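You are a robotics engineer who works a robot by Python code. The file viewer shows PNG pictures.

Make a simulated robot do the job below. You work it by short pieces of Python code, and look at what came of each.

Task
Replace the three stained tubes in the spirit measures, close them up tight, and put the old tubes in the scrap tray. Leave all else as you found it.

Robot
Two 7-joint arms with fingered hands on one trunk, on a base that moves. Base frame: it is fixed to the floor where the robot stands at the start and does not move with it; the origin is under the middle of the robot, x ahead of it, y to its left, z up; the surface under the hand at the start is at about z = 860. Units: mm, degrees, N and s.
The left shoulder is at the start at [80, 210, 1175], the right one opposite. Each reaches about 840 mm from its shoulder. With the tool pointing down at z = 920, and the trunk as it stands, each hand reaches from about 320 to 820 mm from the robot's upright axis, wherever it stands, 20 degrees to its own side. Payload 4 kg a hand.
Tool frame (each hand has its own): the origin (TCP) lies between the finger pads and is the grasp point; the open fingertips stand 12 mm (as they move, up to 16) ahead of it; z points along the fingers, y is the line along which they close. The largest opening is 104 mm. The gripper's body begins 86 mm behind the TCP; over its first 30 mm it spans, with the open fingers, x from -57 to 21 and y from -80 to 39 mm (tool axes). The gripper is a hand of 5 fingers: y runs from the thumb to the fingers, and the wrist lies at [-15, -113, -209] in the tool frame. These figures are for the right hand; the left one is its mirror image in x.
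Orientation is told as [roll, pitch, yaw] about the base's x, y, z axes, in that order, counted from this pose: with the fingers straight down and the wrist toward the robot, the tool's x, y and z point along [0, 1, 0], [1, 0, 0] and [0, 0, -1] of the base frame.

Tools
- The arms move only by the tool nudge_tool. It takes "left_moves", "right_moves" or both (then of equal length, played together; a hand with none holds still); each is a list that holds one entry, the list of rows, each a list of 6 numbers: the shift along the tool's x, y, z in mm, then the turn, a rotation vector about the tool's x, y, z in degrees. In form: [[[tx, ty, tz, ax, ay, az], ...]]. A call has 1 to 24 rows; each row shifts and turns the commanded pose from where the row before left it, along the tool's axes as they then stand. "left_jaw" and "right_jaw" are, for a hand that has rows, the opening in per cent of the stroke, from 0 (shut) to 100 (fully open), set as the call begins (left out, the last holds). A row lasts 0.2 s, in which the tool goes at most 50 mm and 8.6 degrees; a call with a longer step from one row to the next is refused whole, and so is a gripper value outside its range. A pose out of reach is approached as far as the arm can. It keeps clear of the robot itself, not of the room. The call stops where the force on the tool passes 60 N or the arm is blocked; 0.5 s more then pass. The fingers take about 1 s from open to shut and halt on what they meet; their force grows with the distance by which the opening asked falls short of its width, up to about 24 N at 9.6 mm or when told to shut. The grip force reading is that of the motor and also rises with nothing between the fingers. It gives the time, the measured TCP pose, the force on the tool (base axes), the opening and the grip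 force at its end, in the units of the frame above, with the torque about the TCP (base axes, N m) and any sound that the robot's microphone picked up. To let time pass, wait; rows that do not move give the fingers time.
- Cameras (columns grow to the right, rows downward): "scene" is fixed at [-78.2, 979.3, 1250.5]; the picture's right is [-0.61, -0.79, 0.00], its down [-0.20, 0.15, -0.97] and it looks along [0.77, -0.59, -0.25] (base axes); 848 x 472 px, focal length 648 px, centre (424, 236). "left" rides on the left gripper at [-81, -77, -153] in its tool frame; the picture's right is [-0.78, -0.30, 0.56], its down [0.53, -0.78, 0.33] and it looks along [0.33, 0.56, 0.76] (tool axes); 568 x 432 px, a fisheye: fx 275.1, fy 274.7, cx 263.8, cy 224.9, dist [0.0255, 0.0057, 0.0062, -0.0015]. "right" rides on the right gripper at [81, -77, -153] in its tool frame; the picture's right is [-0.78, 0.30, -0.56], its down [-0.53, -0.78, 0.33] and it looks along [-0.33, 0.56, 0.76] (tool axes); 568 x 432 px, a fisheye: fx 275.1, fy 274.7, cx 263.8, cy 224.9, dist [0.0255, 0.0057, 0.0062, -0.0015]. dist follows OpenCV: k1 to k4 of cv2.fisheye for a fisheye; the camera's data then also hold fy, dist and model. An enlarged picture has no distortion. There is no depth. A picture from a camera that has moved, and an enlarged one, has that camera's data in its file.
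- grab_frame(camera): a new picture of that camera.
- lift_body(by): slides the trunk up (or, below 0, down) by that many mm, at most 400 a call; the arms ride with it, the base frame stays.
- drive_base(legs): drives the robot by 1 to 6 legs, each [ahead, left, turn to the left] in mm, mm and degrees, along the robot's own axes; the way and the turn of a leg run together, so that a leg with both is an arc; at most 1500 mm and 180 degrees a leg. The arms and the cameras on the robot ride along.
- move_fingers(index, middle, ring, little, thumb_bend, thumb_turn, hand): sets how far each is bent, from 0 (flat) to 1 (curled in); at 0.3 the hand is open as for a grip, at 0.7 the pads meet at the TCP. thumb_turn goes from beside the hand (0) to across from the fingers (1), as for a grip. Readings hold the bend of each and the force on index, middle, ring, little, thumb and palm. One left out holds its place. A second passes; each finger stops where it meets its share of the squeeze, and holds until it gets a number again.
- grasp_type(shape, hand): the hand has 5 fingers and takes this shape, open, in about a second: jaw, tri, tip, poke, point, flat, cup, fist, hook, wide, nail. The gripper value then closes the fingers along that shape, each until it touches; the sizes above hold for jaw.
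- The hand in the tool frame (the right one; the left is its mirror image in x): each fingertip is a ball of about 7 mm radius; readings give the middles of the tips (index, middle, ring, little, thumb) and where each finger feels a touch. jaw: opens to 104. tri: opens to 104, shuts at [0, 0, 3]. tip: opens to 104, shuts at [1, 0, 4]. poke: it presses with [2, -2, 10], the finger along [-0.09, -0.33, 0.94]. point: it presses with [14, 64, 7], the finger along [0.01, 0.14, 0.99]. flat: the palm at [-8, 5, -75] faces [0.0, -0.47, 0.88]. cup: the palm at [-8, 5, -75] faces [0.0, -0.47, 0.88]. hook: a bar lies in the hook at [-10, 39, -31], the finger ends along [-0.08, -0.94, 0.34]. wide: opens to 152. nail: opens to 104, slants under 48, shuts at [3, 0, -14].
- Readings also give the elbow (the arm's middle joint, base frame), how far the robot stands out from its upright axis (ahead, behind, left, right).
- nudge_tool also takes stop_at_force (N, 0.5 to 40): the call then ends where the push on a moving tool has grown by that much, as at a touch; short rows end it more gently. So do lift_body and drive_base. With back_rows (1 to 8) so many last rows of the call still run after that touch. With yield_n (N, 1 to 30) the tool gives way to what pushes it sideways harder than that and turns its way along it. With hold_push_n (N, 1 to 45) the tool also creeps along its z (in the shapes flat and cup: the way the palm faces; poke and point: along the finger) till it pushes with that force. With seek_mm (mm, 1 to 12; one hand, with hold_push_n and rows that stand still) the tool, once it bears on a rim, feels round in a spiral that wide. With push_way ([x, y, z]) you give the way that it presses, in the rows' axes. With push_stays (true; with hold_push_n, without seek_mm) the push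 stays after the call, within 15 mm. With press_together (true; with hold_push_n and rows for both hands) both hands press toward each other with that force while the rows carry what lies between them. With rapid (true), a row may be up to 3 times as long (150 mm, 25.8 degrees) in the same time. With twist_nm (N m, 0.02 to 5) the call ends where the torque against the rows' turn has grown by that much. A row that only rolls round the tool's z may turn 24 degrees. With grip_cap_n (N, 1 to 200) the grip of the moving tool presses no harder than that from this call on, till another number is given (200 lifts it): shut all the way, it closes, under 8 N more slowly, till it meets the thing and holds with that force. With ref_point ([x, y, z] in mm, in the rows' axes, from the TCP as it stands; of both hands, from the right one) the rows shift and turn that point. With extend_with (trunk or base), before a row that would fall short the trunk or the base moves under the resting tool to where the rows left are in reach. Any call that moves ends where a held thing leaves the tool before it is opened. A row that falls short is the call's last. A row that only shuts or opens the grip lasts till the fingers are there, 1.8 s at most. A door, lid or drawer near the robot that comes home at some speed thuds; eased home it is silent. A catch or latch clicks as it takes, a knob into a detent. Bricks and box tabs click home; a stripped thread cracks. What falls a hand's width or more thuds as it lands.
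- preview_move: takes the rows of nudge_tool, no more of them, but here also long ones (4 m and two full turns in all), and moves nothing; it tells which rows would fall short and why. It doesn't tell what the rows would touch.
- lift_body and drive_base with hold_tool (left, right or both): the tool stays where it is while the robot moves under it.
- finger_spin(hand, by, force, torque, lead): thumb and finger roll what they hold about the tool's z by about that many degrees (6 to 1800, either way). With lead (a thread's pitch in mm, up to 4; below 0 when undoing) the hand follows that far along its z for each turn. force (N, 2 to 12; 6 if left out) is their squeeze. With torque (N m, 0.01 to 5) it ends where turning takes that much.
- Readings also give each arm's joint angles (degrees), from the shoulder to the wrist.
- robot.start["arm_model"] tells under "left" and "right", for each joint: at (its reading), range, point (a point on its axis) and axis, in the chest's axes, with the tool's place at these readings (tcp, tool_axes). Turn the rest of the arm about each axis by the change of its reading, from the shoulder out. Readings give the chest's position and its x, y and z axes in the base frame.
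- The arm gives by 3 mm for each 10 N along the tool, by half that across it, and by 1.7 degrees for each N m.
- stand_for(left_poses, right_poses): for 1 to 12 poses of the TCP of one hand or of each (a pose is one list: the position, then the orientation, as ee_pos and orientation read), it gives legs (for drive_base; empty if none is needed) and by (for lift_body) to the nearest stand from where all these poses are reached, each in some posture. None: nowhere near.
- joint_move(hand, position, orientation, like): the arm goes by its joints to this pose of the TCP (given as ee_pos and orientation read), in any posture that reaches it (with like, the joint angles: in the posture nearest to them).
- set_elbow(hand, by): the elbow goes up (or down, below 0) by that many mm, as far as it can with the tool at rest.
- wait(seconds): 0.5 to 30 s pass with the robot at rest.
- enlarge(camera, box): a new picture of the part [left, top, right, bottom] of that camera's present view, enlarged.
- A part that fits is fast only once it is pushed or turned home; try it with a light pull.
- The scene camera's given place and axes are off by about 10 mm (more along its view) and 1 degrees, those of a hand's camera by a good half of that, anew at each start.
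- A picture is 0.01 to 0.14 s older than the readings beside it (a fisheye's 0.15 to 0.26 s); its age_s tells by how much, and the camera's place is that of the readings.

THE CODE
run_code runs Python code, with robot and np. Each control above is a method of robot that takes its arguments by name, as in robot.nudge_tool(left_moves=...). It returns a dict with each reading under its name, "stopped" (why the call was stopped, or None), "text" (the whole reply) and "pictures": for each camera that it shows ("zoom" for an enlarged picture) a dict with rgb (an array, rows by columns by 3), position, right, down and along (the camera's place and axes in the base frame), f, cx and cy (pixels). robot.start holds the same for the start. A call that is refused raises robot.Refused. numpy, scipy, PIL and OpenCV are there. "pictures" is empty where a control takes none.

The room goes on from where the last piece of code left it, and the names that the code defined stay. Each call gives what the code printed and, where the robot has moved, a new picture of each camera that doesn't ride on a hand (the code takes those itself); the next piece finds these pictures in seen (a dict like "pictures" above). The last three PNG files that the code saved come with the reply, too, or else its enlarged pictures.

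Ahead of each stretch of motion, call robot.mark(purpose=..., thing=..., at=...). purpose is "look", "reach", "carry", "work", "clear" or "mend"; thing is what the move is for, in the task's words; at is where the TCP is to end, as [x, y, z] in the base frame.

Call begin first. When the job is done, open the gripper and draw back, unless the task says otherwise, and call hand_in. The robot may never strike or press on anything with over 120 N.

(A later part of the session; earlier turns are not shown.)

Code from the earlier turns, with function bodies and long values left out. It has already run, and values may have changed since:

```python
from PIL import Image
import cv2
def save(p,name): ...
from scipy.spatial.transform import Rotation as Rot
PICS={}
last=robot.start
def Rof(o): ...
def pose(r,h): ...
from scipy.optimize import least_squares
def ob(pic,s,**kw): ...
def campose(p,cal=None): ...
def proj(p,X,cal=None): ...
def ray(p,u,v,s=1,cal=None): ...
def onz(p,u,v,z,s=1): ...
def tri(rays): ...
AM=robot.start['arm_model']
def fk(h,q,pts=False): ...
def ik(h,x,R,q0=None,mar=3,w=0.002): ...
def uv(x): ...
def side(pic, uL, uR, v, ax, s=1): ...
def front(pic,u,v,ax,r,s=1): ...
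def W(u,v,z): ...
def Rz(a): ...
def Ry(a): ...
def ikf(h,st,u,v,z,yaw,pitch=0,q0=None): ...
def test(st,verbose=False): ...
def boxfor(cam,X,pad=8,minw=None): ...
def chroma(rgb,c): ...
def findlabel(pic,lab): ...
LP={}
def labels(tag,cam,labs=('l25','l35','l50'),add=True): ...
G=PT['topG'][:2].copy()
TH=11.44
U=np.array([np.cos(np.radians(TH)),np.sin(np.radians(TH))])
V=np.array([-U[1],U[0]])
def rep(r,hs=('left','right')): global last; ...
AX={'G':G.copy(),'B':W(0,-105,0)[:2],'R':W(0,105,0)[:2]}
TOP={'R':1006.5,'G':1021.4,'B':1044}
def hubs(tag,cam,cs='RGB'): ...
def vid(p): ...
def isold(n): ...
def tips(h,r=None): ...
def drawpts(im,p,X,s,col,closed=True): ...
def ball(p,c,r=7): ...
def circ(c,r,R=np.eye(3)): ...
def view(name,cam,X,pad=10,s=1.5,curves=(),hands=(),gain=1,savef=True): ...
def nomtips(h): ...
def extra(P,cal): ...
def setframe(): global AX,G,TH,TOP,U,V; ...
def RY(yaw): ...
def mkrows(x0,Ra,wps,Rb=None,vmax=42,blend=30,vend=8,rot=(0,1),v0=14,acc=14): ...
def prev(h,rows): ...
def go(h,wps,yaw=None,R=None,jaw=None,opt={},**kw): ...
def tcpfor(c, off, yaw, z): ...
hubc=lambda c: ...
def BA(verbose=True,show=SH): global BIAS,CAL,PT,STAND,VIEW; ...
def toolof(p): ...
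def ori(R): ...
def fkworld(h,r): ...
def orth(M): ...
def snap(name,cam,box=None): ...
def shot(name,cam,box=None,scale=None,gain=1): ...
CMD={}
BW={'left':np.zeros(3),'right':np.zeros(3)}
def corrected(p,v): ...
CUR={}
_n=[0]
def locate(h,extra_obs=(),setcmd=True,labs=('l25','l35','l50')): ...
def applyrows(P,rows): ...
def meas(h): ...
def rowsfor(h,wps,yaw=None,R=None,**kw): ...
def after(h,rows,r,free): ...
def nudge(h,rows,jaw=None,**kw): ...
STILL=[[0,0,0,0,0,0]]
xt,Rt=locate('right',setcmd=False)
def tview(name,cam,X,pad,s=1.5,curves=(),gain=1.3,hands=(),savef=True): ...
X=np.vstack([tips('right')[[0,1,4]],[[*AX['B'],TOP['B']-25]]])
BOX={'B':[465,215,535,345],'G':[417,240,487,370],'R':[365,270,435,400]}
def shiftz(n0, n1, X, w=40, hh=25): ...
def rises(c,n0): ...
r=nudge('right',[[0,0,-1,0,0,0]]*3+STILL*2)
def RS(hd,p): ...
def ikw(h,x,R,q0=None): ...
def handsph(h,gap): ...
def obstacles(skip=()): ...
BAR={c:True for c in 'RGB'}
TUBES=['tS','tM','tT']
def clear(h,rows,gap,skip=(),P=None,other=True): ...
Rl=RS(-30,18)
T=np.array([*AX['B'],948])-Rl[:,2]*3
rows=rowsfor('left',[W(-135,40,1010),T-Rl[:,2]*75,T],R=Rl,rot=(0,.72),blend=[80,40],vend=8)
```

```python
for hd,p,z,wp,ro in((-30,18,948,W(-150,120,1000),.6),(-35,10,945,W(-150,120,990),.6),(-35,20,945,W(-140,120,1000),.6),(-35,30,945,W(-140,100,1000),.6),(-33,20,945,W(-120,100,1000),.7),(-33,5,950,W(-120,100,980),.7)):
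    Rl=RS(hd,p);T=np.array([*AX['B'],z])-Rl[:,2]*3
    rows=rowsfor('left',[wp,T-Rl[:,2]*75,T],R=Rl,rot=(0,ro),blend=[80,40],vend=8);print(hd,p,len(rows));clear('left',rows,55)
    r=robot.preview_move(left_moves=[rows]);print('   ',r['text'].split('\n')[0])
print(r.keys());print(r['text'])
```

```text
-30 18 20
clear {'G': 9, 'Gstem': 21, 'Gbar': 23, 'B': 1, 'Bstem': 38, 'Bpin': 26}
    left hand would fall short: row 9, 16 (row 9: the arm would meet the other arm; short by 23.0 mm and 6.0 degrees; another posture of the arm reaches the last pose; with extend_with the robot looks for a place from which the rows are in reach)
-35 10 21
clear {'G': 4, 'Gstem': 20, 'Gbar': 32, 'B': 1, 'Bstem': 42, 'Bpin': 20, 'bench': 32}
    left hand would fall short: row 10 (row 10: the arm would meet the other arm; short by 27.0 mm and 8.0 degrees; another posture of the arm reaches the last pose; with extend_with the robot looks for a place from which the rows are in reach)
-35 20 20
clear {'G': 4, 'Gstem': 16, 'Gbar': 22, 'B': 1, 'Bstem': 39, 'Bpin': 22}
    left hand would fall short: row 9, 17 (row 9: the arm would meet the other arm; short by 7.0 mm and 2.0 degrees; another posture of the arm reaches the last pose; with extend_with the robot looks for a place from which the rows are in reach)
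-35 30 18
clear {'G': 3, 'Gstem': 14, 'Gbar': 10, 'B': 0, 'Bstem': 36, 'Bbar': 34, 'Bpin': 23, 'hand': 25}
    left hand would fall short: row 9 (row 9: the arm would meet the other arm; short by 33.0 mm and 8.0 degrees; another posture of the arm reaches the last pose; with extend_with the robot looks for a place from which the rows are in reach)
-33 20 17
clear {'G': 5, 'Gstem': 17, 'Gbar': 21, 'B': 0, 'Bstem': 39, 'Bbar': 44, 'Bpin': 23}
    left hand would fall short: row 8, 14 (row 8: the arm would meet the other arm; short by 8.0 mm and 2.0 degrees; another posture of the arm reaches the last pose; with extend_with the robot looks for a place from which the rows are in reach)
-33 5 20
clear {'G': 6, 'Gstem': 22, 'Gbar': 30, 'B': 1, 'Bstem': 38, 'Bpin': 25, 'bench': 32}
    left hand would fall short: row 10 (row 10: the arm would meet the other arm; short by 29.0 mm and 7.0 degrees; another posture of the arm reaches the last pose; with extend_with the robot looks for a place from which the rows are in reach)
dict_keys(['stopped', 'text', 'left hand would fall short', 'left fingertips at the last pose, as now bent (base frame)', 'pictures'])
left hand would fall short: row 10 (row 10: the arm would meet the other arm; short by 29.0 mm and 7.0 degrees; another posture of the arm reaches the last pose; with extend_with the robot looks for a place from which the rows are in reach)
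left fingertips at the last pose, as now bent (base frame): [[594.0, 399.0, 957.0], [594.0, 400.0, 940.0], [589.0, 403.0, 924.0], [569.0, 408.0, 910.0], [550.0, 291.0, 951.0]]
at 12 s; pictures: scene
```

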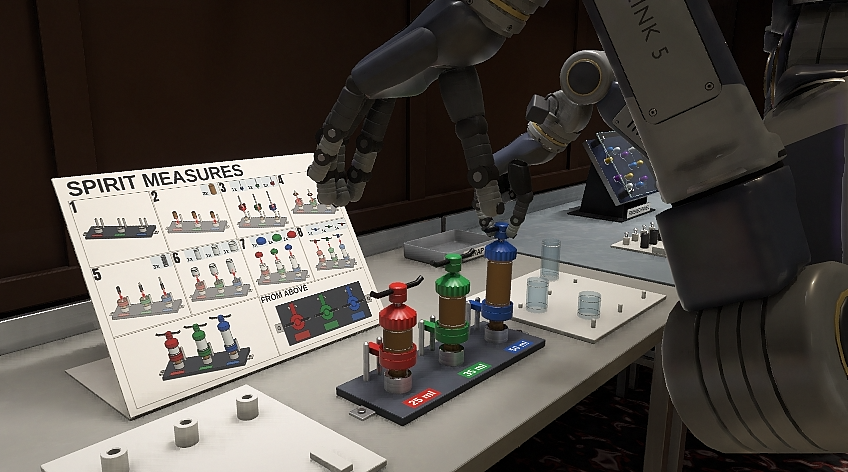

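```python
def chest():return np.array(last['chest position']),orth(np.array(last['chest axes']).T)
def ikswivel(h,x,R,elb,q0):
    c,C=chest();xx,RR,ee=C.T@(x-c),C.T@R,C.T@(elb-c);rg=np.array(AM[h]['range'])
    def f(q):
        a,b,P,_=fk(h,q,True);return np.r_[a-xx,Rot.from_matrix(b@RR.T).as_rotvec()*300,(P[3]-ee)*.01]
    s=least_squares(f,np.clip(q0,rg[:,0]+1.1,rg[:,1]-1.1),bounds=(rg[:,0]+1,rg[:,1]-1),max_nfev=80)
    return s.x,np.linalg.norm(s.fun[:6]),fk(h,s.x,True)[2]@C.T+c
Rl=RS(-32,18)
for c_ in 'BR':
  for back in(75,0):
    x=np.array([*AX[c_],946])-Rl[:,2]*back
    for e in(W(-480,-50,950),W(-450,80,950),W(-430,200,1000),W(-380,300,1080)):
        for q0 in([70,20,-60,110,100,20,-40],[70,20,-60,110,40,-40,0]):
            q,er,P=ikswivel('left',x,Rl,e,np.array(q0,float))
            if er<1:print(c_,back,q,'elbow',uv(P[3]),P[3][2].round())
print(last['left_joint angles'],uv(np.array(last['left_elbow'])),last['left_elbow'])
```

```text
B 75 [ -0.4 -32.8 -24.9 118.2 120.2  18.1 -52.5] elbow [-592.1  -22.7] 1011.0
B 75 [  3.9 -33.9 -26.9 118.2 -57.  -15.9 122.9] elbow [-593.3  -36.3] 1014.0
B 75 [-64.7 -28.7  12.3 118.2 115.7  47.  -24.9] elbow [-525.8  134.4] 999.0
B 75 [-24.4 -28.6 -12.  118.2 -65.5 -29.6 142.1] elbow [-576.3   44.3] 999.0
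B 75 [-101.1  -36.7   30.6  118.2  121.6   65.3  -13. ] elbow [-441.9  206.2] 1023.0
B 75 [-51.  -27.8   4.1 118.2 -65.4 -41.  151.1] elbow [-546.4  105.5] 997.0
B 75 [-106.   -38.5   32.4  118.2  122.9   68.3  -10.9] elbow [-425.7  214.6] 1029.0
B 75 [-64.2 -28.6  12.  118.2 -64.4 -46.7 154.9] elbow [-526.6  133.2] 999.0
B 0 [ 15.1 -20.3 -44.6 104.8 114.2  23.6 -47. ] elbow [-526.7  -32.7] 977.0
B 0 [ 17.3 -21.1 -45.8 104.8 -65.7 -22.6 131.9] elbow [-527.9  -38.4] 978.0
B 0 [-72.3 -13.8  21.7 104.8 117.5  45.3 -28.6] elbow [-472.7   85.6] 966.0
B 0 [ -9.3 -14.8 -28.3 104.8 -65.9 -31.9 141.1] elbow [-512.1   14.3] 967.0
B 0 [-106.   -20.5   44.9  104.8  121.7   55.5  -21.2] elbow [-430.4  132.7] 977.0
B 0 [-52.7 -12.6   6.  104.8 -63.9 -41.2 148.4] elbow [-486.8   64.6] 965.0
B 0 [-106.   -20.5   44.9  104.8  121.7   55.5  -21.1] elbow [-430.4  132.9] 977.0
B 0 [-37.9 -12.6  -5.9 104.8 -64.7 -38.3 146.2] elbow [-495.7   49.2] 965.0
R 75 [ 31.1 -17.6   1.5 112.6  64.5 -45.2  11.3] elbow [-493.6  -65.3] 973.0
R 75 [ 31.1 -17.6   1.5 112.6  64.5 -45.2  11.3] elbow [-493.6  -65.3] 973.0
R 75 [-17.  -23.6  35.3 112.6  66.7 -29.3  23.1] elbow [-553.4    7.4] 985.0
R 75 [ -1.9 -20.2  25.6 112.6  66.5 -35.4  18.3] elbow [-533.6  -21.7] 978.0
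R 75 [-34.5 -30.2  44.1 112.6  64.4 -20.   33.2] elbow [-576.7   55.4] 1001.0
R 75 [-31.2 -28.7  42.7 112.6  65.3 -22.   30.6] elbow [-572.4   44.8] 997.0
R 75 [-45.9 -36.7  47.6 112.6  54.5 -12.2  49.7] elbow [-588.8   98.8] 1020.0
R 75 [-31.3 -28.7  42.7 112.6  65.3 -22.   30.6] elbow [-572.5   45. ] 997.0
R 0 [ 33.6 -13.8 -15.8 105.2  54.2 -31.4  18. ] elbow [-481.6  -49.8] 966.0
R 0 [ 33.6 -13.8 -15.8 105.2  54.2 -31.4  18. ] elbow [-481.6  -49.8] 966.0
R 0 [-43.1 -19.9  42.  105.2  34.9 -15.6  56.5] elbow [-526.9   57. ] 976.0
R 0 [ 25.5 -13.3  -9.4 105.2  53.8 -29.8  20.2] elbow [-487.3  -40.7] 966.0
R 0 [-71.4 -34.3  52.9 105.2 -28.3 -14.1 136.2] elbow [-530.7  154.3] 1012.0
R 0 [ 22.3 -13.2  -6.9 105.2  53.6 -29.2  21.1] elbow [-489.4  -37.2] 966.0
R 0 [-63.1 -28.7  51.2 105.2  -4.2 -12.1 106.1] elbow [-533.5  119.2] 996.0
R 0 [ 13.4 -13.1   0.3 105.2  52.9 -27.6  23.6] elbow [-494.9  -27.5] 965.0
[78.4, 63.2, -30.5, 112.6, 68.7, -115.4, 5.0] [-446.  276.] [59.1, 632.0, 1101.4]
at 12 s; pictures: none, as the robot has not moved
```

```python
for hd,p,z,wp,ro in((-32,18,946,W(-85,250,1010),.4),(-32,10,946,W(-85,250,990),.42),(-32,10,946,W(-85,170,985),.55),(-32,25,946,W(-85,200,1000),.5),(-35,12,946,W(-80,200,985),.7),(-30,12,946,W(-80,200,985),.85)):
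    Rl=RS(hd,p);T=np.array([*AX['B'],z])-Rl[:,2]*3
    rows=rowsfor('left',[wp,T-Rl[:,2]*80,T],R=Rl,rot=(0,ro),blend=[80,25],vend=8,vmax=46);print(hd,p,len(rows));clear('left',rows,55)
    r=robot.preview_move(left_moves=[rows[:24]]);print('   ',r['text'].split('\n')[0])
```

```text
-32 18 29
clear {'R': 25, 'Rstem': 28, 'Rbar': 31, 'G': 7, 'Gstem': 21, 'Gbar': 27, 'B': 1, 'Bstem': 41, 'Bpin': 24, 'bench': 40}
    left hand would fall short: row 14, 24 (row 14: the arm would meet the other arm; short by 10.0 mm and 0.0 degrees; another posture of the arm reaches the last pose; with extend_with the robot looks for a place from which the rows are in reach)
-32 10 30
clear {'R': 21, 'Rstem': 30, 'Rbar': 37, 'G': 8, 'Gstem': 25, 'Gbar': 35, 'B': 2, 'Bstem': 43, 'Bpin': 22, 'bench': 31}
    left hand would fall short: row 15 (row 15: the arm would meet the other arm; short by 19.0 mm and 0.0 degrees; another posture of the arm reaches the last pose; with extend_with the robot looks for a place from which the rows are in reach)
-32 10 24
clear {'R': 23, 'Rstem': 31, 'Rbar': 37, 'G': 7, 'Gstem': 23, 'Gbar': 32, 'B': 1, 'Bstem': 42, 'Bpin': 23, 'bench': 33}
    left hand would fall short: row 11, 19, 22, 23, 24 (row 11: the arm would meet the other arm; short by 5.0 mm and 2.0 degrees; another posture of the arm reaches the last pose; with extend_with the robot looks for a place from which the rows are in reach)
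-32 25 23
clear {'R': 26, 'Rstem': 27, 'Rbar': 28, 'G': 7, 'Gstem': 18, 'Gbar': 18, 'B': 1, 'Bstem': 38, 'Bbar': 42, 'Bpin': 25, 'hand': 38}
    left hand would fall short: row 11 (row 11: the arm would meet the other arm; short by 8.0 mm and 2.0 degrees; another posture of the arm reaches the last pose; with extend_with the robot looks for a place from which the rows are in reach)
-35 12 19
clear {'R': 16, 'Rstem': 22, 'Rbar': 28, 'G': 4, 'Gstem': 18, 'Gbar': 28, 'B': 1, 'Bstem': 40, 'Bpin': 22, 'bench': 37}
    left hand would fall short: row 10, 18 (row 10: the arm would meet the other arm; short by 7.0 mm and 2.0 degrees; another posture of the arm reaches the last pose; with extend_with the robot looks for a place from which the rows are in reach)
-30 12 16
clear {'R': 18, 'Rstem': 22, 'Rbar': 28, 'G': 8, 'Gstem': 21, 'Gbar': 26, 'B': 0, 'Bstem': 39, 'Bpin': 25, 'bench': 39}
    left hand would fall short: row 9, 15 (row 9: the arm would meet the other arm; short by 30.0 mm and 6.0 degrees; another posture of the arm reaches the last pose; with extend_with the robot looks for a place from which the rows are in reach)
at 12 s; pictures: scene
```

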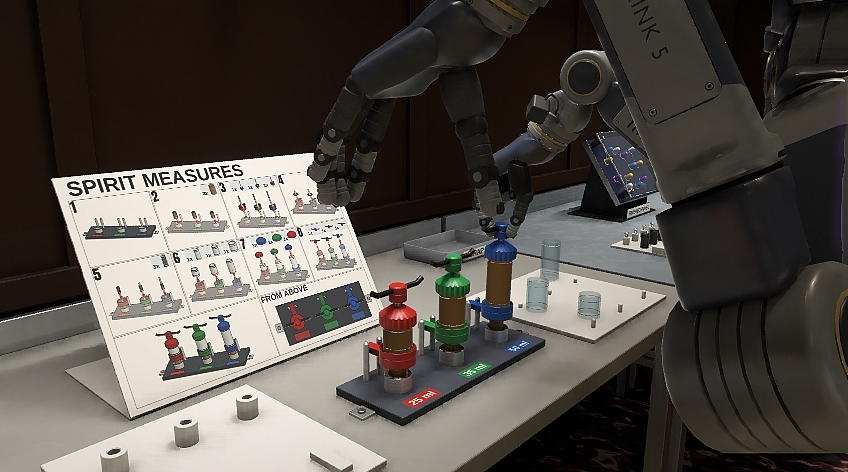

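```python
robot.mark(purpose='reach',thing='50 ml measure, to hold it down',at=[*AX['B'],946])
r=rep(robot.lift_body(by=180,hold_tool='both'))
for h in('left','right'):print(h,'elbow',uv(np.array(r[h+'_elbow'])),r[h+'_elbow'][2],'meas-cmd',meas(h)[0]-CMD[h][0])
rises('B','refB')
for hd,p,z,wp,ro in((-30,18,948,W(-135,40,1010),.72),(-30,20,946,W(-100,120,1000),.8)):
    Rl=RS(hd,p);T=np.array([*AX['B'],z])-Rl[:,2]*3
    rows=rowsfor('left',[wp,T-Rl[:,2]*75,T],R=Rl,rot=(0,ro),blend=[80,30],vend=8,vmax=46);print(hd,p,len(rows));clear('left',rows,55)
    r=robot.preview_move(left_moves=[rows[:24]]);print('   ',r['text'].split('\n')[0])
```

```text
t 14.8 stopped: None
left [ 305.8  692.  1159.2] uv [-192.3  285.2] ori [-0.1, 0.3, 26.7] F [-0.1, 0.2, 0.1] M [0.0, 0.0, 0.04] gap 103.7 ff [0.0, 0.1, 0.1, 0.0, 0.0, 0.0] q [93.1, 26.8, -50.0, 116.1, 43.6, -96.9, -20.8]
right [ 573.6  345.7 1038.7] uv [   0.4 -107.9] ori [0.3, 0.1, 19.3] F [-0.2, 0.4, -1.9] M [-0.01, -0.01, 0.01] gap 12.4 ff [5.5, 10.1, 0.1, 0.1, 14.2, 0.0] q [-93.0, 26.4, 74.0, 96.9, -39.6, -68.8, 22.9]
left elbow [-473.4  130.2] 1160.2 meas-cmd [-0.1 -2.3 -0.5]
right elbow [-369.4 -274.4] 1165.7 meas-cmd [ 1.7 -1.3 -0. ]
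  shift (side, up, score): hub (np.float64(2.6), np.float64(2.7), 0.72) cap (np.float64(1.72), np.float64(2.84), 0.97) body (np.float64(1.38), np.float64(2.44), 0.91)
-30 18 18
clear {'G': 8, 'Gstem': 20, 'Gbar': 21, 'B': 0, 'Bstem': 37, 'Bbar': 44, 'Bpin': 26}
    every row is in reach
-30 20 16
clear {'R': 40, 'Rstem': 41, 'Rbar': 36, 'G': 8, 'Gstem': 19, 'Gbar': 20, 'B': 0, 'Bstem': 37, 'Bbar': 43, 'Bpin': 26}
    every row is in reach
at 15 s; pictures: scene, 164_zoom.png
```

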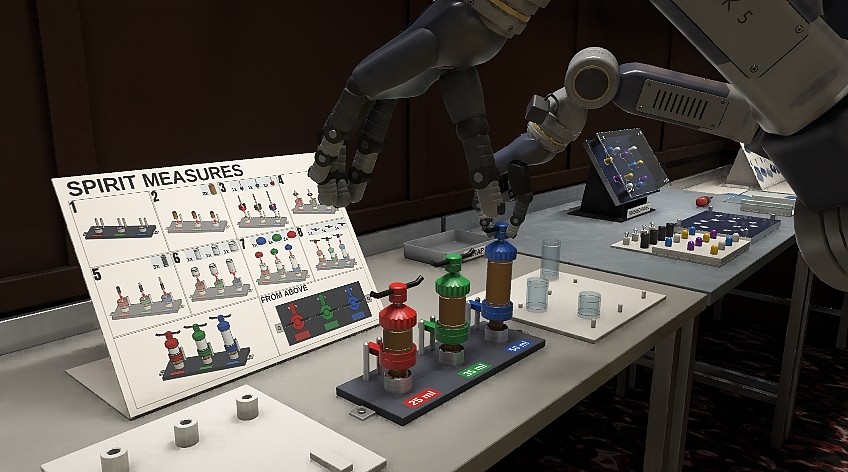

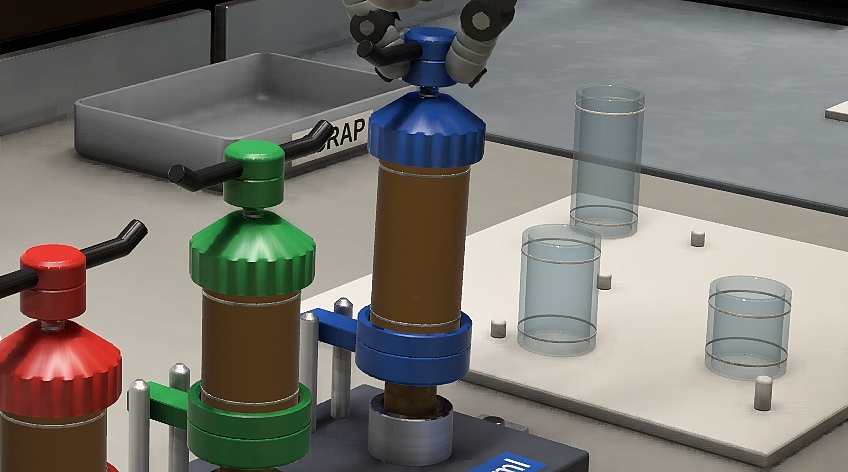

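```python
def both(rl,rr,jl=None,jr=None,align='start',**kw):
    n=max(len(rl),len(rr))
    pad=lambda r,a:(r+STILL*(n-len(r))) if a=='start' else (STILL*(n-len(r))+r)
    al,ar=(align,align) if isinstance(align,str) else align
    rl,rr=pad(rl,al),pad(rr,ar);a={}
    if jl is not None:a['left_jaw']=float(jl)
    if jr is not None:a['right_jaw']=float(jr)
    r=rep(robot.nudge_tool(left_moves=[rl],right_moves=[rr],**a,**kw));after('left',rl,r,True);after('right',rr,r,True);return r
r=rep(robot.grasp_type(shape='tri',hand='left'),('left',));print(r['left_fingertips'])
Rl=RS(-30,18);T=np.array([*AX['B'],948])-Rl[:,2]*3.5
rows=rowsfor('left',[W(-115,70,1005),T-Rl[:,2]*80,T-Rl[:,2]*38],R=Rl,rot=(0,.8),blend=[80,30],vend=8,vmax=46);print(len(rows));clear('left',rows,57);prev('left',rows)
r=both(rows,[[0,0,0.9,0,0,0]]*3,jl=54)
locate('left');locate('right',setcmd=False);rises('B','refB')
shot('Lf','left',scale=2);
```

```text
t 15.7 stopped: None
left [ 304.   693.2 1160. ] uv [-193.8  286.7] ori [-0.1, 0.2, 26.7] F [0.4, 0.2, -0.6] M [0.01, -0.01, 0.0] gap 102.0 ff [0.0, 0.0, 0.0, 0.0, 0.0, 0.1] q [93.1, 26.9, -49.9, 116.2, 43.6, -96.9, -20.7]
[[-8.2, 58.5, 2.5], [8.6, 59.4, 4.6], [24.2, -7.3, -52.7], [37.4, -9.2, -56.5], [-0.5, -60.1, 2.0]]
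17
clear {'G': 9, 'Gstem': 20, 'Gbar': 23, 'B': 12, 'Bstem': 39}
preview: every row is in reach
left fingertips at the last pose, as now bent (base frame): [[558.0, 411.0, 969.0], [554.0, 413.0, 952.0], [478.0, 369.0, 955.0], [470.0, 370.0, 944.0], [518.0, 300.0, 961.0]]
t 19.9 stopped: None
left [536.4 357.2 959.8] uv [-33.7 -89.1] ori [-72.0, -0.3, 71.5] F [-0.2, 0.2, -0.2] M [0.01, 0.01, 0.03] gap 55.4 ff [0.0, 0.0, 0.1, 0.1, 0.1, 0.0] q [75.3, -45.1, -33.2, 72.4, 103.2, -42.5, -77.5]
right [ 572.4  346.4 1038.5] uv [  -0.6 -106.9] ori [0.3, 0.1, 19.3] F [-0.4, 0.5, -0.6] M [0.01, 0.0, 0.03] gap 12.8 ff [5.7, 11.0, 0.0, 0.0, 14.5, 0.0] q [-92.7, 26.5, 73.9, 96.4, -39.6, -68.5, 23.0]
  > left joints allow a turn about the tool's z of: [90.0, -10.0]
  > right joints allow a turn about the tool's z of: [0.0, -230.0]
   cmd [535.1 361.1 960.8] meas-cmd [ 1.3 -3.9 -1. ]
   cmd [ 572.5  348.7 1037.8] meas-cmd [ 0.5 -0.6  2.5]
locate left ['l25'] rms 0.04 corr [-1.45, 3.98, 0.48, -0.05, 0.02, 0.16] sd [0.68, 0.75, 1.02] true [535.7 360.2 959.7] uv [-33.8 -86. ] ori [-72.   -0.3  71.7] minus cmd [ 0.6 -0.9 -1.2]
locate right ['l25', 'l50'] rms 0.01 corr [-1.94, 0.72, 0.1, -0.03, 0.03, 0.01] sd [0.51, 0.42, 0.37] true [ 572.7  347.8 1037.6] uv [  -0.  -105.6] ori [ 0.3  0.1 19.3] minus cmd [ 0.2 -0.9 -0.3]
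  shift (side, up, score): hub (np.float64(2.4), np.float64(1.4), 0.69) cap (np.float64(1.42), np.float64(1.72), 0.97) body (np.float64(0.53), np.float64(1.38), 0.63)
at 20 s; pictures: scene, Lf.png
```

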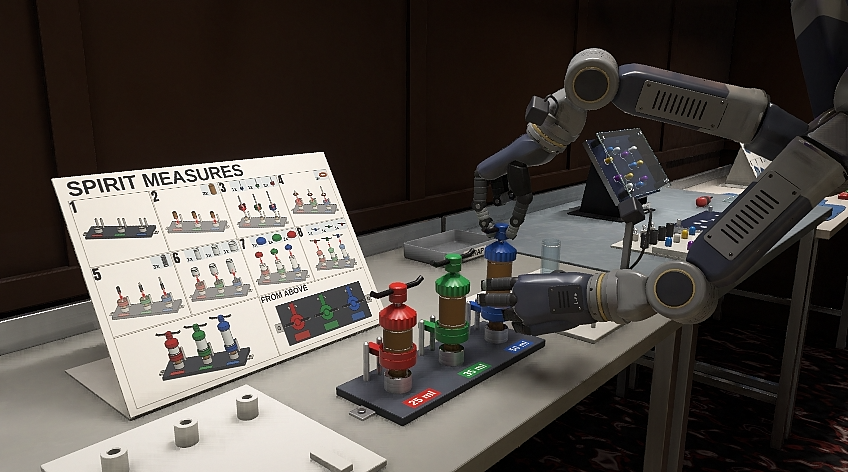

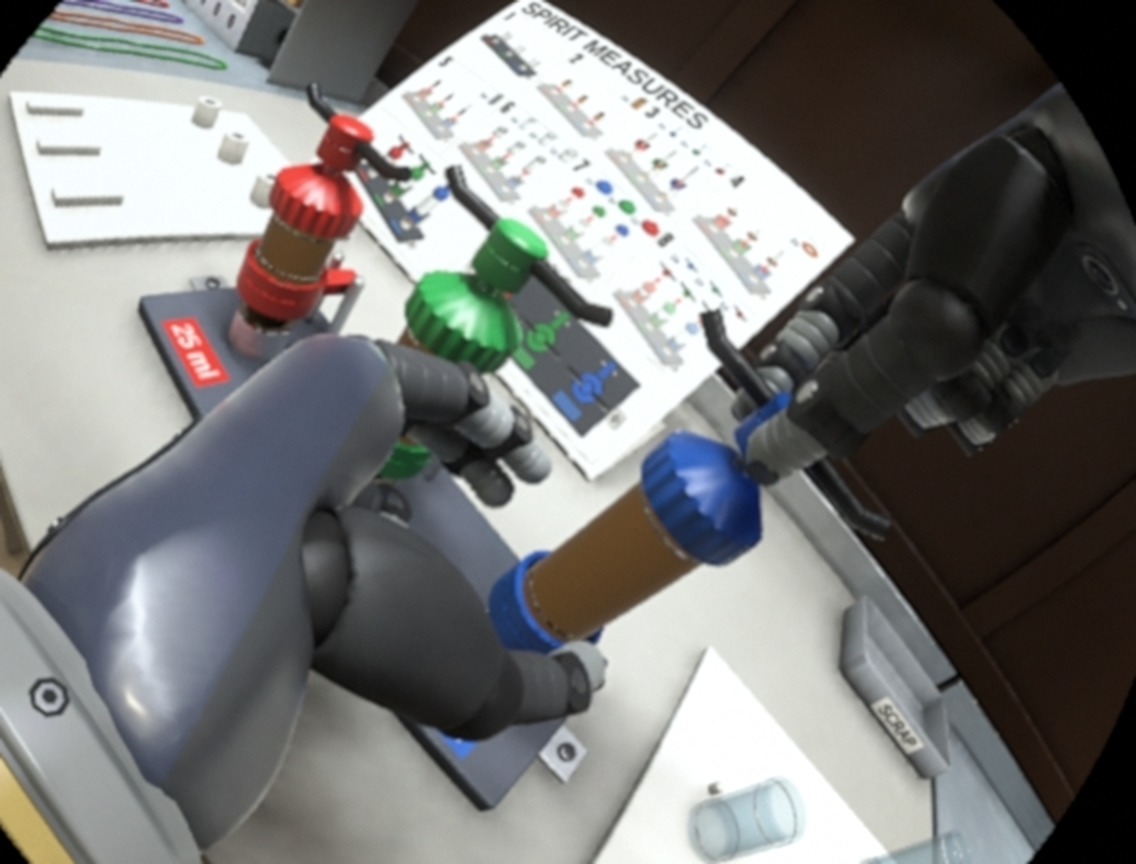

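```python
def pic(name,cam,X,pad=8):
    X=np.atleast_2d(np.array(X,float));p=snap('_full_'+cam,cam);q=proj(p,X);H,Wd=p['rgb'].shape[:2]
    lo=np.maximum(q.min(0)-pad,0);hi=np.minimum(q.max(0)+pad,[Wd,H])
    if (hi-lo<6).any():return None
    p=snap(name,cam,[*lo,*hi])
    if cam in CUR and CUR[cam][0]==vid(p):p=corrected(p,CUR[cam][1])
    p=dict(p);PICS[name+'c']=p;return p
def samples(p,model,c,ax):
    # c: world point of the model's origin, ax: its axis
    ax=ax/np.linalg.norm(ax);o,_=campose(p);w=o-c;hgt=w@ax;wr=w-hgt*ax;D=np.linalg.norm(wr);e1=wr/D;e2=np.cross(ax,e1)
    X=[];Tn=[]
    for m in model:
        if m[0]=='cyl':
            _,r,z0,z1=m[:4];a=np.arccos(min(r/D,1))
            for s in (m[4] if len(m)>4 else (1,-1)):
                for z in np.linspace(z0,z1,int(np.clip((z1-z0)*1.5,6,30))):
                    X.append(c+z*ax+r*(np.cos(a)*e1+s*np.sin(a)*e2));Tn.append(ax)
        else:
            _,r,z,side=m;a=np.arccos(min(r/D,1))*.97
            lo,hi={'front':(-a,a),'back':(a,2*np.pi-a),'all':(0,2*np.pi*.98)}[side] if isinstance(side,str) else np.radians(side)
            for t in np.linspace(lo,hi,int(np.clip(r*abs(hi-lo)*.9,10,60))):
                X.append(c+z*ax+r*(np.cos(t)*e1+np.sin(t)*e2));Tn.append(-np.sin(t)*e1+np.cos(t)*e2)
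    X=np.array(X);q=proj(p,X);t=proj(p,X+.2*np.array(Tn))-q;t/=np.linalg.norm(t,axis=1)[:,None]+1e-9
    return q,np.c_[t[:,1],-t[:,0]]
def pxmm(p,c):
    o,R=campose(p);d=(c-o)/np.linalg.norm(c-o);a=np.cross(d,[0,0,1.]);a/=np.linalg.norm(a);return np.linalg.norm(proj(p,c+a)-proj(p,c))
def grads(p,s):
    f=(p['rgb']/255.)**0.8*255;f=cv2.GaussianBlur(f.astype(np.float32),(0,0),s)
    return cv2.Sobel(f,cv2.CV_32F,1,0,ksize=3)/8*s,cv2.Sobel(f,cv2.CV_32F,0,1,ksize=3)/8*s
def edge(g,q,n):
    mx,my=q[...,0].astype(np.float32).reshape(-1,1),q[...,1].astype(np.float32).reshape(-1,1);out=[]
    gx=np.concatenate([cv2.remap(g[0],mx[i:i+30000],my[i:i+30000],cv2.INTER_LINEAR) for i in range(0,len(mx),30000)]).reshape(q.shape[:-1]+(3,))
    gy=np.concatenate([cv2.remap(g[1],mx[i:i+30000],my[i:i+30000],cv2.INTER_LINEAR) for i in range(0,len(mx),30000)]).reshape(q.shape[:-1]+(3,))
    a=np.linalg.norm(gx*n[...,0:1]+gy*n[...,1:2],axis=-1);b=np.linalg.norm(gx*n[...,1:2]-gy*n[...,0:1],axis=-1)
    return np.clip(a-b,0,None)
def fit(views,c0,ax0=(0,0,1.),rng=(4,4,2),prior=(5,5,3,1.5,1.5),show=None,verbose=True):
    # views: list of (picture, model). returns origin, axis
    views=[v for v in views if v[0] is not None]
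    c0=np.array(c0,float);ax0=np.array(ax0,float);ax0/=np.linalg.norm(ax0)
    mid=lambda m:np.mean([(e[2]+e[3])/2 if e[0]=='cyl' else e[2] for e in m])
    K=[pxmm(p,c0+ax0*mid(m)) for p,m in views]
    P=lambda x:(c0+x[:3],Rot.from_rotvec(np.radians([x[3],x[4],0])).apply(ax0))
    gs=[grads(p,max(.25*k,1)) for (p,m),k in zip(views,K)]
    gr=np.stack(np.meshgrid(*[np.arange(-r,r+.01,.5) for r in rng],indexing='ij'),-1).reshape(-1,3);sc=np.zeros(len(gr))
    for (p,m),g in zip(views,gs):
        q,n=samples(p,m,c0,ax0);J=np.stack([samples(p,m,c0+d,ax0)[0]-q for d in np.eye(3)],-1)
        Q=q[None]+np.einsum('nij,gj->gni',J,gr);sc+=np.tanh(edge(g,Q,n[None])/6).mean(1)
    sc-=0.01*((gr/np.array(prior[:3]))**2).sum(1)
    x=np.r_[gr[np.argmax(sc)],0,0]
    gs=[grads(p,max(.1*k,1)) for (p,m),k in zip(views,K)]
    for w in(1.0,.7,.5):
        M=[]
        for (p,m),g,k in zip(views,gs,K):
            q,n=samples(p,m,*P(x));ss=np.linspace(-w,w,41)*k;E=edge(g,q[:,None]+ss[None,:,None]*n[:,None],n[:,None])
            j=np.argmax(E*np.exp(-.5*(ss/(w*k))**2),1);e=E[np.arange(len(j)),j];ok=(j>0)&(j<40)&(e>1.5)
            M.append((q+ss[j][:,None]*n,n,ok*np.sqrt(np.tanh(e/6))))
        def res(x):return np.concatenate([((samples(p,m,*P(x))[0]-t)*n).sum(1)*wt/k/.25 for (p,m),(t,n,wt),k in zip(views,M,K)]+[x/np.array(prior)*2])
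        s=least_squares(res,x,loss='cauchy',f_scale=1,diff_step=None,x_scale=1);x=s.x
    c,ax=P(x)
    if verbose:print('fit',c,'uv',np.round(uv(c),2).tolist(),'lean(u,v) deg',np.round(np.degrees([ax[:2]@U,ax[:2]@V]),2).tolist(),'inl',[round(float((m[2]>0).mean()),2) for m in M])
    if show:
        ims=[]
        for (p,m),(t,n,wt) in zip(views,M):
            im=(255*(p['rgb']/255.)**.75).astype(np.uint8).copy();q,_=samples(p,m,c,ax)
            for a in q:cv2.circle(im,tuple(np.round(a*16).astype(int).tolist()),12,(255,255,0),-1,cv2.LINE_AA,4)
            if im.shape[1]>im.shape[0]:
                u0=int(np.clip(q[:,0].mean()-260,0,im.shape[1]-520));im=im[:,u0:u0+520]
            ims.append(cv2.resize(im,(int(im.shape[1]*600/im.shape[0]),600),interpolation=cv2.INTER_CUBIC))
        Image.fromarray(np.hstack(ims)).save(show+'.png')
    return c,ax
def bbox(c,r,z0,z1):return np.array([[c[0]+a*r,c[1]+b*r,z] for a,b in((1,0),(-1,0),(0,1),(0,-1),(.7,.7),(-.7,.7),(.7,-.7),(-.7,-.7)) for z in(z0,z1)])
# measure the heights of single features in the start pictures
for c in 'RGB':
    p=PICS['S0'+c];print(c,'top',TOP[c].round(1),end=' ')
    for n,r,z in(('hubGroove',10.8,TOP[c]-8.6),('hubBot',10.8,TOP[c]-18.6),('capBot',22.3,TOP[c]-47.4),('bodyTop',22.6,928),('groove',22.6,920),('bodyBot',22.6,908.8)):
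        cc,_=fit([(p,[('circ',r,0,'front')])],[*AX[c],z],rng=(0,0,1.5),prior=(.01,.01,3,.01,.01),verbose=False);print(n,cc[2].round(1),end=' ')
    print()
    for n,r,z0,z1 in(('hub',10.8,TOP[c]-17,TOP[c]-10),('cap',22.5,TOP[c]-46,TOP[c]-35),('tube',17.8,936,TOP[c]-55),('body',22.6,910,927)):
        k=pxmm(p,np.array([*AX[c],z0]));o=campose(p)[0];d=AX[c]-o[:2];d/=np.linalg.norm(d);nn=np.array([d[1],-d[0]]);e=[]
        for s in(1,-1):
            cc,_=fit([(p,[('cyl',r,0,z1-z0,(s,))])],[*AX[c],z0],rng=(.5,.5,0),prior=(3,3,.01,.01,.01),verbose=False);e.append((cc[:2]-AX[c])@nn)
        print('   ',n,'r',round(r+(e[0]-e[1])/2,2),'off',round((e[0]+e[1])/2,2),end='')
    print()
```

```text
R top 1006.0 hubGroove 997.3 hubBot 987.3 capBot 958.1 bodyTop 927.4 groove 919.1 bodyBot 908.0 
    hub r 10.76 off 0.2    cap r 22.53 off 0.46    tube r 17.8 off 0.49    body r 22.71 off 0.48
G top 1020.8 hubGroove 1011.4 hubBot 1002.1 capBot 973.0 bodyTop 927.4 groove 919.2 bodyBot 907.7 
    hub r 10.83 off 0.01    cap r 22.68 off 0.37    tube r 17.71 off 0.46    body r 22.53 off 0.39
B top 1043.5 hubGroove 1034.2 hubBot 1025.0 capBot 995.9 bodyTop 927.4 groove 919.2 bodyBot 907.8 
    hub r 10.62 off 0.05    cap r 22.6 off -0.12    tube r 17.76 off 0.21    body r 22.72 off 0.4
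at 20 s; pictures: none, as the robot has not moved
```

```python
ZG=919.2;CB={'R':38.9,'G':53.8,'B':76.7}
BODY=[('cyl',22.62,-10,7),('circ',22.6,0,'front'),('circ',22.3,-11.4,'front')]
def CAPM(z):return [('cyl',22.55,z+1,z+12),('circ',22.3,z,'front')]
def MEAS(c):return BODY+[('cyl',17.77,14,CB[c]-6)]+CAPM(CB[c])
def fitmeas(c,cams,model=None,show='a',c0=None,**kw):
    X=bbox(AX[c],25,905,ZG+CB[c]+28)
    return fit([(pic('m'+k,k,X),model or MEAS(c)) for k in cams],[*AX[c],ZG] if c0 is None else c0,show=show,**kw)
cB,aB=fitmeas('B',('scene','left','right'))
fitmeas('G',('scene','left','right'),show='b');fitmeas('R',('scene','left','right'),show='c');
```

```text
Traceback (most recent call last):
  File "code38", line 9, in <module>
    cB,aB=fitmeas('B',('scene','left','right'))
          ~~~~~~~^^^^^^^^^^^^^^^^^^^^^^^^^^^^^^
  File "code38", line 8, in fitmeas
    return fit([(pic('m'+k,k,X),model or MEAS(c)) for k in cams],[*AX[c],ZG] if c0 is None else c0,show=show,**kw)
  File "code37", line 59, in fit
    s=least_squares(res,x,loss='cauchy',f_scale=1,diff_step=None,x_scale=1);x=s.x
  File "code37", line 58, in res
    def res(x):return np.concatenate([((samples(p,m,*P(x))[0]-t)*n).sum(1)*wt/k/.25 for (p,m),(t,n,wt),k in zip(views,M,K)]+[x/np.array(prior)*2])
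                                        ~~~~~~~~~~~~~~~~~~~~~^~
ValueError: operands could not be broadcast together with shapes (304,2) (302,2)
at 20 s; pictures: 189_zoom.png, 191_zoom.png, 193_zoom.png
```

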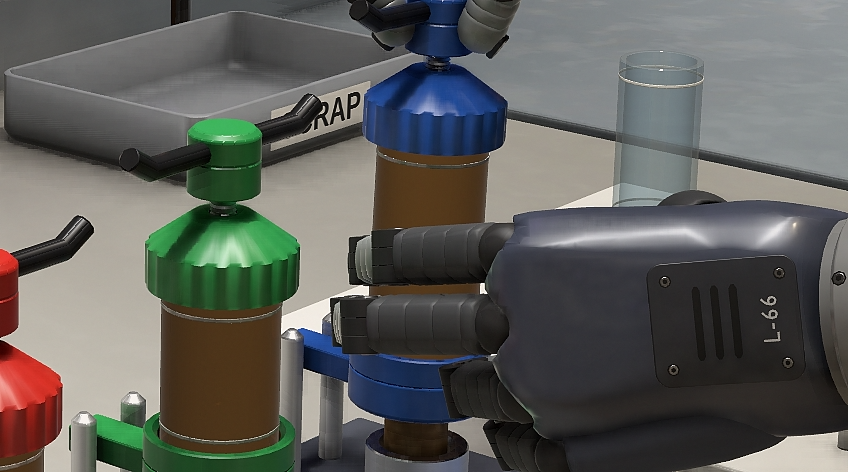

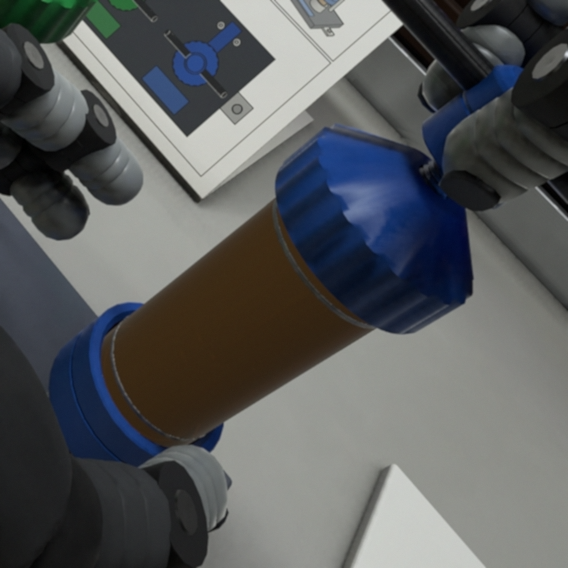

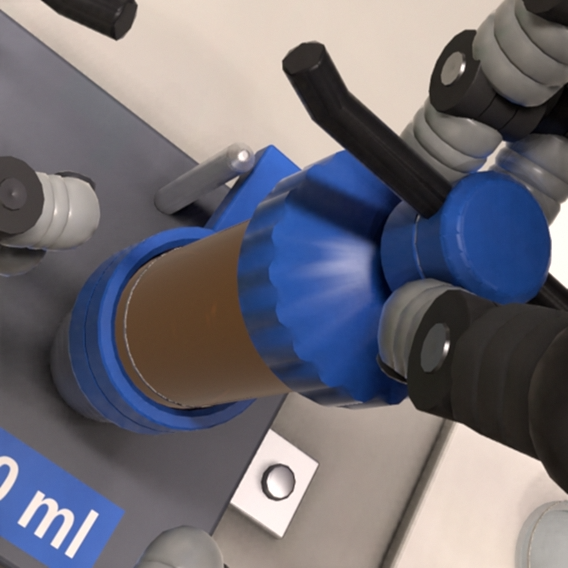

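```python
def samples(p,model,c,ax):
    ax=ax/np.linalg.norm(ax);o,_=campose(p);w=o-c;hgt=w@ax;wr=w-hgt*ax;D=np.linalg.norm(wr);e1=wr/D;e2=np.cross(ax,e1)
    X=[];Tn=[]
    for m in model:
        if m[0]=='cyl':
            _,r,z0,z1=m[:4];a=np.arccos(min(r/D,1));z=np.linspace(z0,z1,int(np.clip((z1-z0)*1.5,6,30)))[:,None]
            for s in (m[4] if len(m)>4 else (1,-1)):
                X.append(c+z*ax+r*(np.cos(a)*e1+s*np.sin(a)*e2));Tn.append(np.tile(ax,(len(z),1)))
        else:
            _,r,z,side=m;a=np.arccos(min(r/D,1))*.97
            lo,hi={'front':(-a,a),'back':(a,2*np.pi-a),'all':(0,2*np.pi*.98)}[side] if isinstance(side,str) else np.radians(side)
            t=np.linspace(lo,hi,int(np.clip(r*(5 if side=='all' else 2.2),12,70)))[:,None]
            X.append(c+z*ax+r*(np.cos(t)*e1+np.sin(t)*e2));Tn.append(-np.sin(t)*e1+np.cos(t)*e2)
    X=np.vstack(X);q=proj(p,X);t=proj(p,X+.2*np.vstack(Tn))-q;t/=np.linalg.norm(t,axis=1)[:,None]+1e-9
    return q,np.c_[t[:,1],-t[:,0]]
cB,aB=fitmeas('B',('scene','left','right'))
fitmeas('G',('scene','left','right'),show='b');fitmeas('R',('scene','left','right'),show='c');
```

```text
fit [571.  348.2 920.1] uv [-1.58, -104.88] lean(u,v) deg [0.23, -1.17] inl [0.75, 0.75, 0.68]
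fit [550.8 451.2 919.2] uv [-0.72, 0.04] lean(u,v) deg [0.25, -0.02] inl [1.0, 0.51, 0.8]
fit [529.8 553.4 919.3] uv [-0.76, 104.4] lean(u,v) deg [0.21, 0.24] inl [0.99, 0.99, 0.88]
at 20 s; pictures: a.png, b.png, c.png
```

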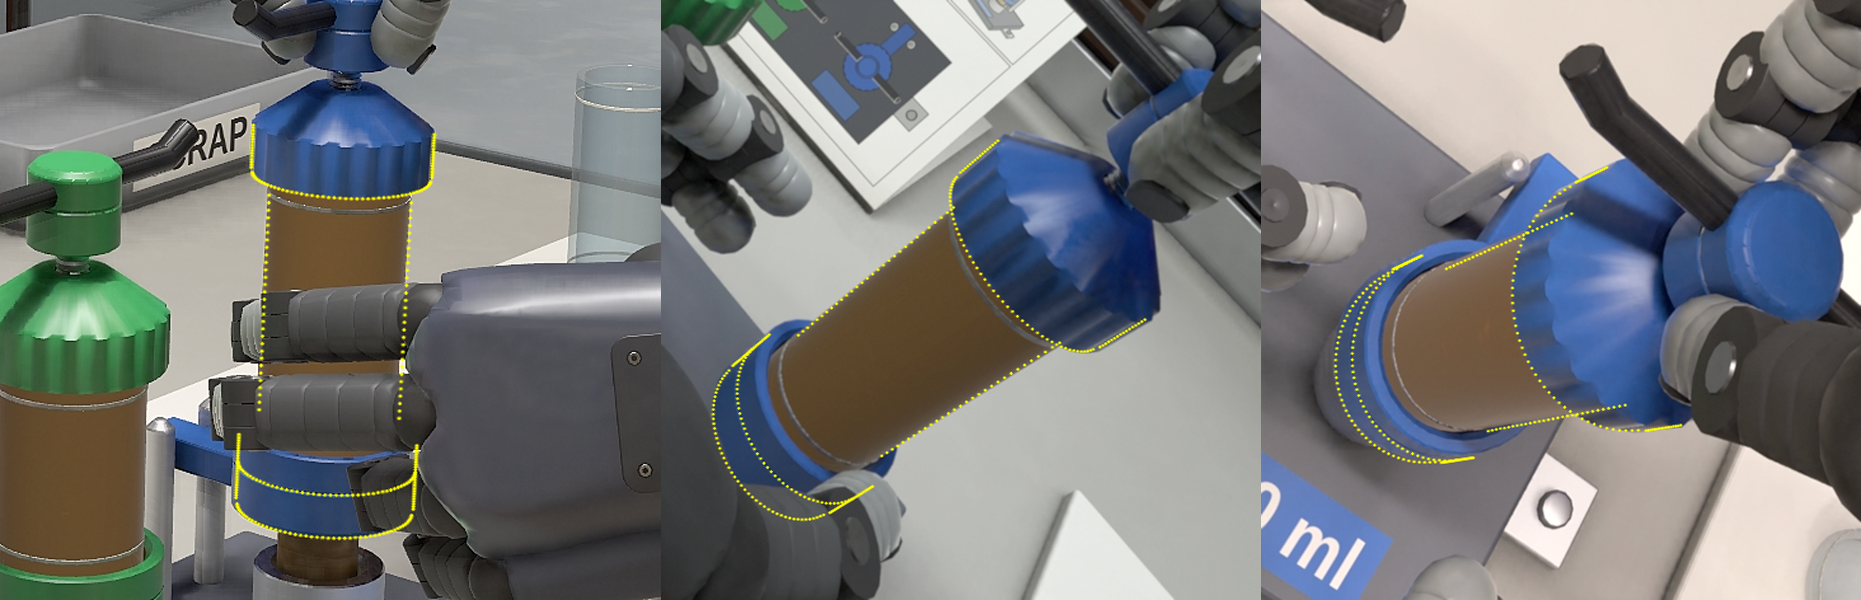

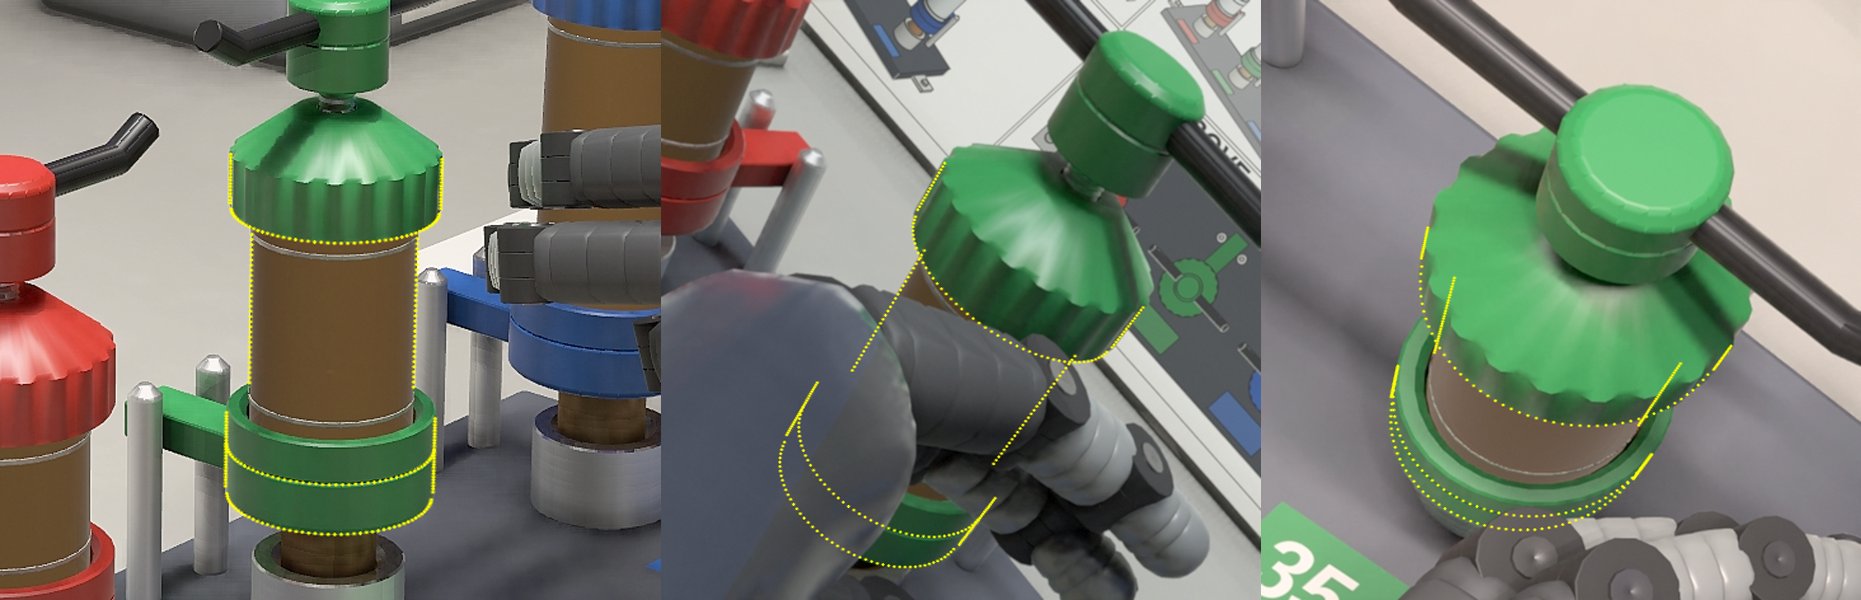

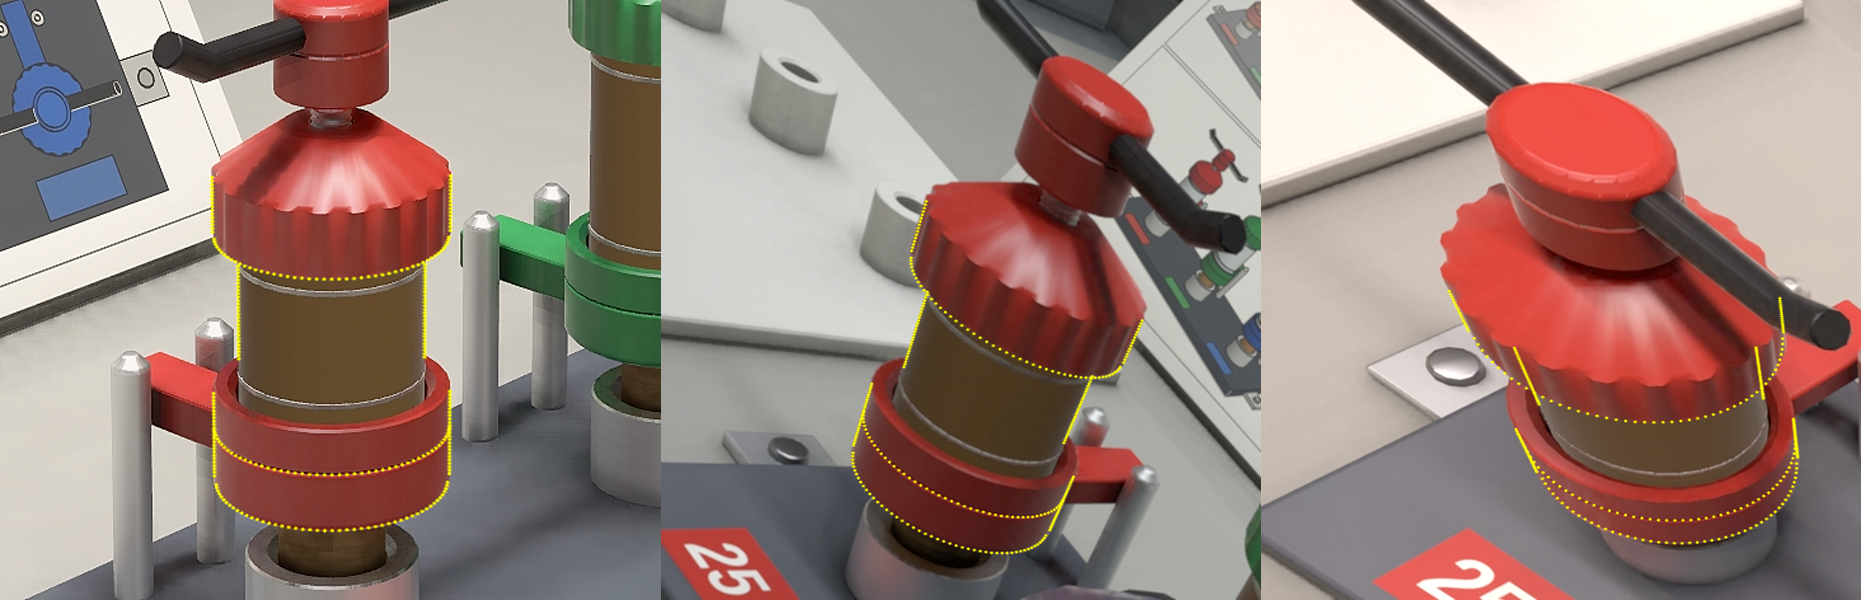

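```python
def axat(c,a,z):return c+a*(z-c[2])/a[2]
def wrow(h,d,n=1):
    # n rows that shift by the base-frame vector d in all
    t=CMD[h][1].T@np.array(d,float)/n;return [[*np.round(t,3).tolist(),0,0,0]]*n
T=axat(cB,aB,948)-Rl[:,2]*3.5
r=go('left',[T],R=Rl,vend=6,v0=10,acc=8)
robot.mark(purpose='work',thing='push bar of the 50 ml measure',at=[*AX['B'],1062])
r=nudge('left',STILL*2,jaw=0);print(r['left_fingertips'])
r=both(wrow('left',[0,0,-2.5],3)+STILL*2,wrow('right',[0,0,4],3)+STILL*2);rises('B','refB')
shot('a','scene',[465,205,535,300],1.5);
```

```text
t 21.6 stopped: None
left [567.1 345.7 951.4] uv [  -5.9 -106.5] ori [-71.8, 0.2, 71.5] F [0.4, 0.5, -1.0] M [0.03, -0.04, 0.0] gap 55.4 ff [0.1, 0.0, 0.0, 0.0, 0.1, 0.0] q [77.2, -42.2, -41.4, 65.9, 112.0, -37.3, -84.9]
  > left joints allow a turn about the tool's z of: [70.0, -10.0]
   cmd [568.1 348.7 949.1] meas-cmd [-2.1  0.5  2.5]
t 23.7 stopped: None
left [568.2 345.7 950.1] uv [  -4.9 -106.8] ori [-71.8, 0.2, 71.5] F [-0.4, 2.0, -0.5] M [-0.04, 0.0, -0.02] gap 27.5 ff [12.3, 11.8, 0.0, 0.1, 22.0, 0.0] q [77.2, -42.2, -41.4, 66.0, 112.0, -37.2, -84.7]
  > left joints allow a turn about the tool's z of: [70.0, -10.0]
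   cmd [568.1 348.7 949.1] meas-cmd [-1.   0.5  1.2]
[[-10.1, 22.1, 4.1], [8.0, 20.2, 3.1], [24.9, -6.8, -62.1], [35.6, -6.9, -67.7], [-1.0, -21.6, 3.5]]
t 25.2 stopped: None
left [567.7 347.9 948.1] uv [  -4.9 -104.5] ori [-71.8, 0.2, 71.6] F [-0.5, 2.4, 0.9] M [0.0, -0.01, -0.01] gap 27.5 ff [13.0, 11.4, 0.1, 0.1, 21.7, 0.0] q [77.6, -42.0, -41.4, 65.2, 112.2, -37.6, -85.2]
right [ 573.3  346.4 1041.6] uv [   0.3 -107.1] ori [0.3, 0.1, 19.2] F [-0.3, -1.8, 0.9] M [-0.01, 0.02, 0.04] gap 12.4 ff [9.0, 16.1, 0.0, 0.0, 15.2, 0.0] q [-92.5, 26.8, 73.6, 96.9, -39.9, -69.0, 22.7]
  > left joints allow a turn about the tool's z of: [70.0, -20.0]
  > right joints allow a turn about the tool's z of: [0.0, -130.0]
  > heard: pop
   cmd [568.1 348.7 946.6] meas-cmd [-1.5  2.7  1.7]
   cmd [ 572.5  348.7 1041.8] meas-cmd [-0.  -1.2 -0.7]
  shift (side, up, score): hub (np.float64(-0.7), np.float64(7.5), 0.63) cap (np.float64(2.13), np.float64(-0.41), 0.88) body (np.float64(0.53), np.float64(-0.0), 0.3)
at 25 s; pictures: scene, a.png
```

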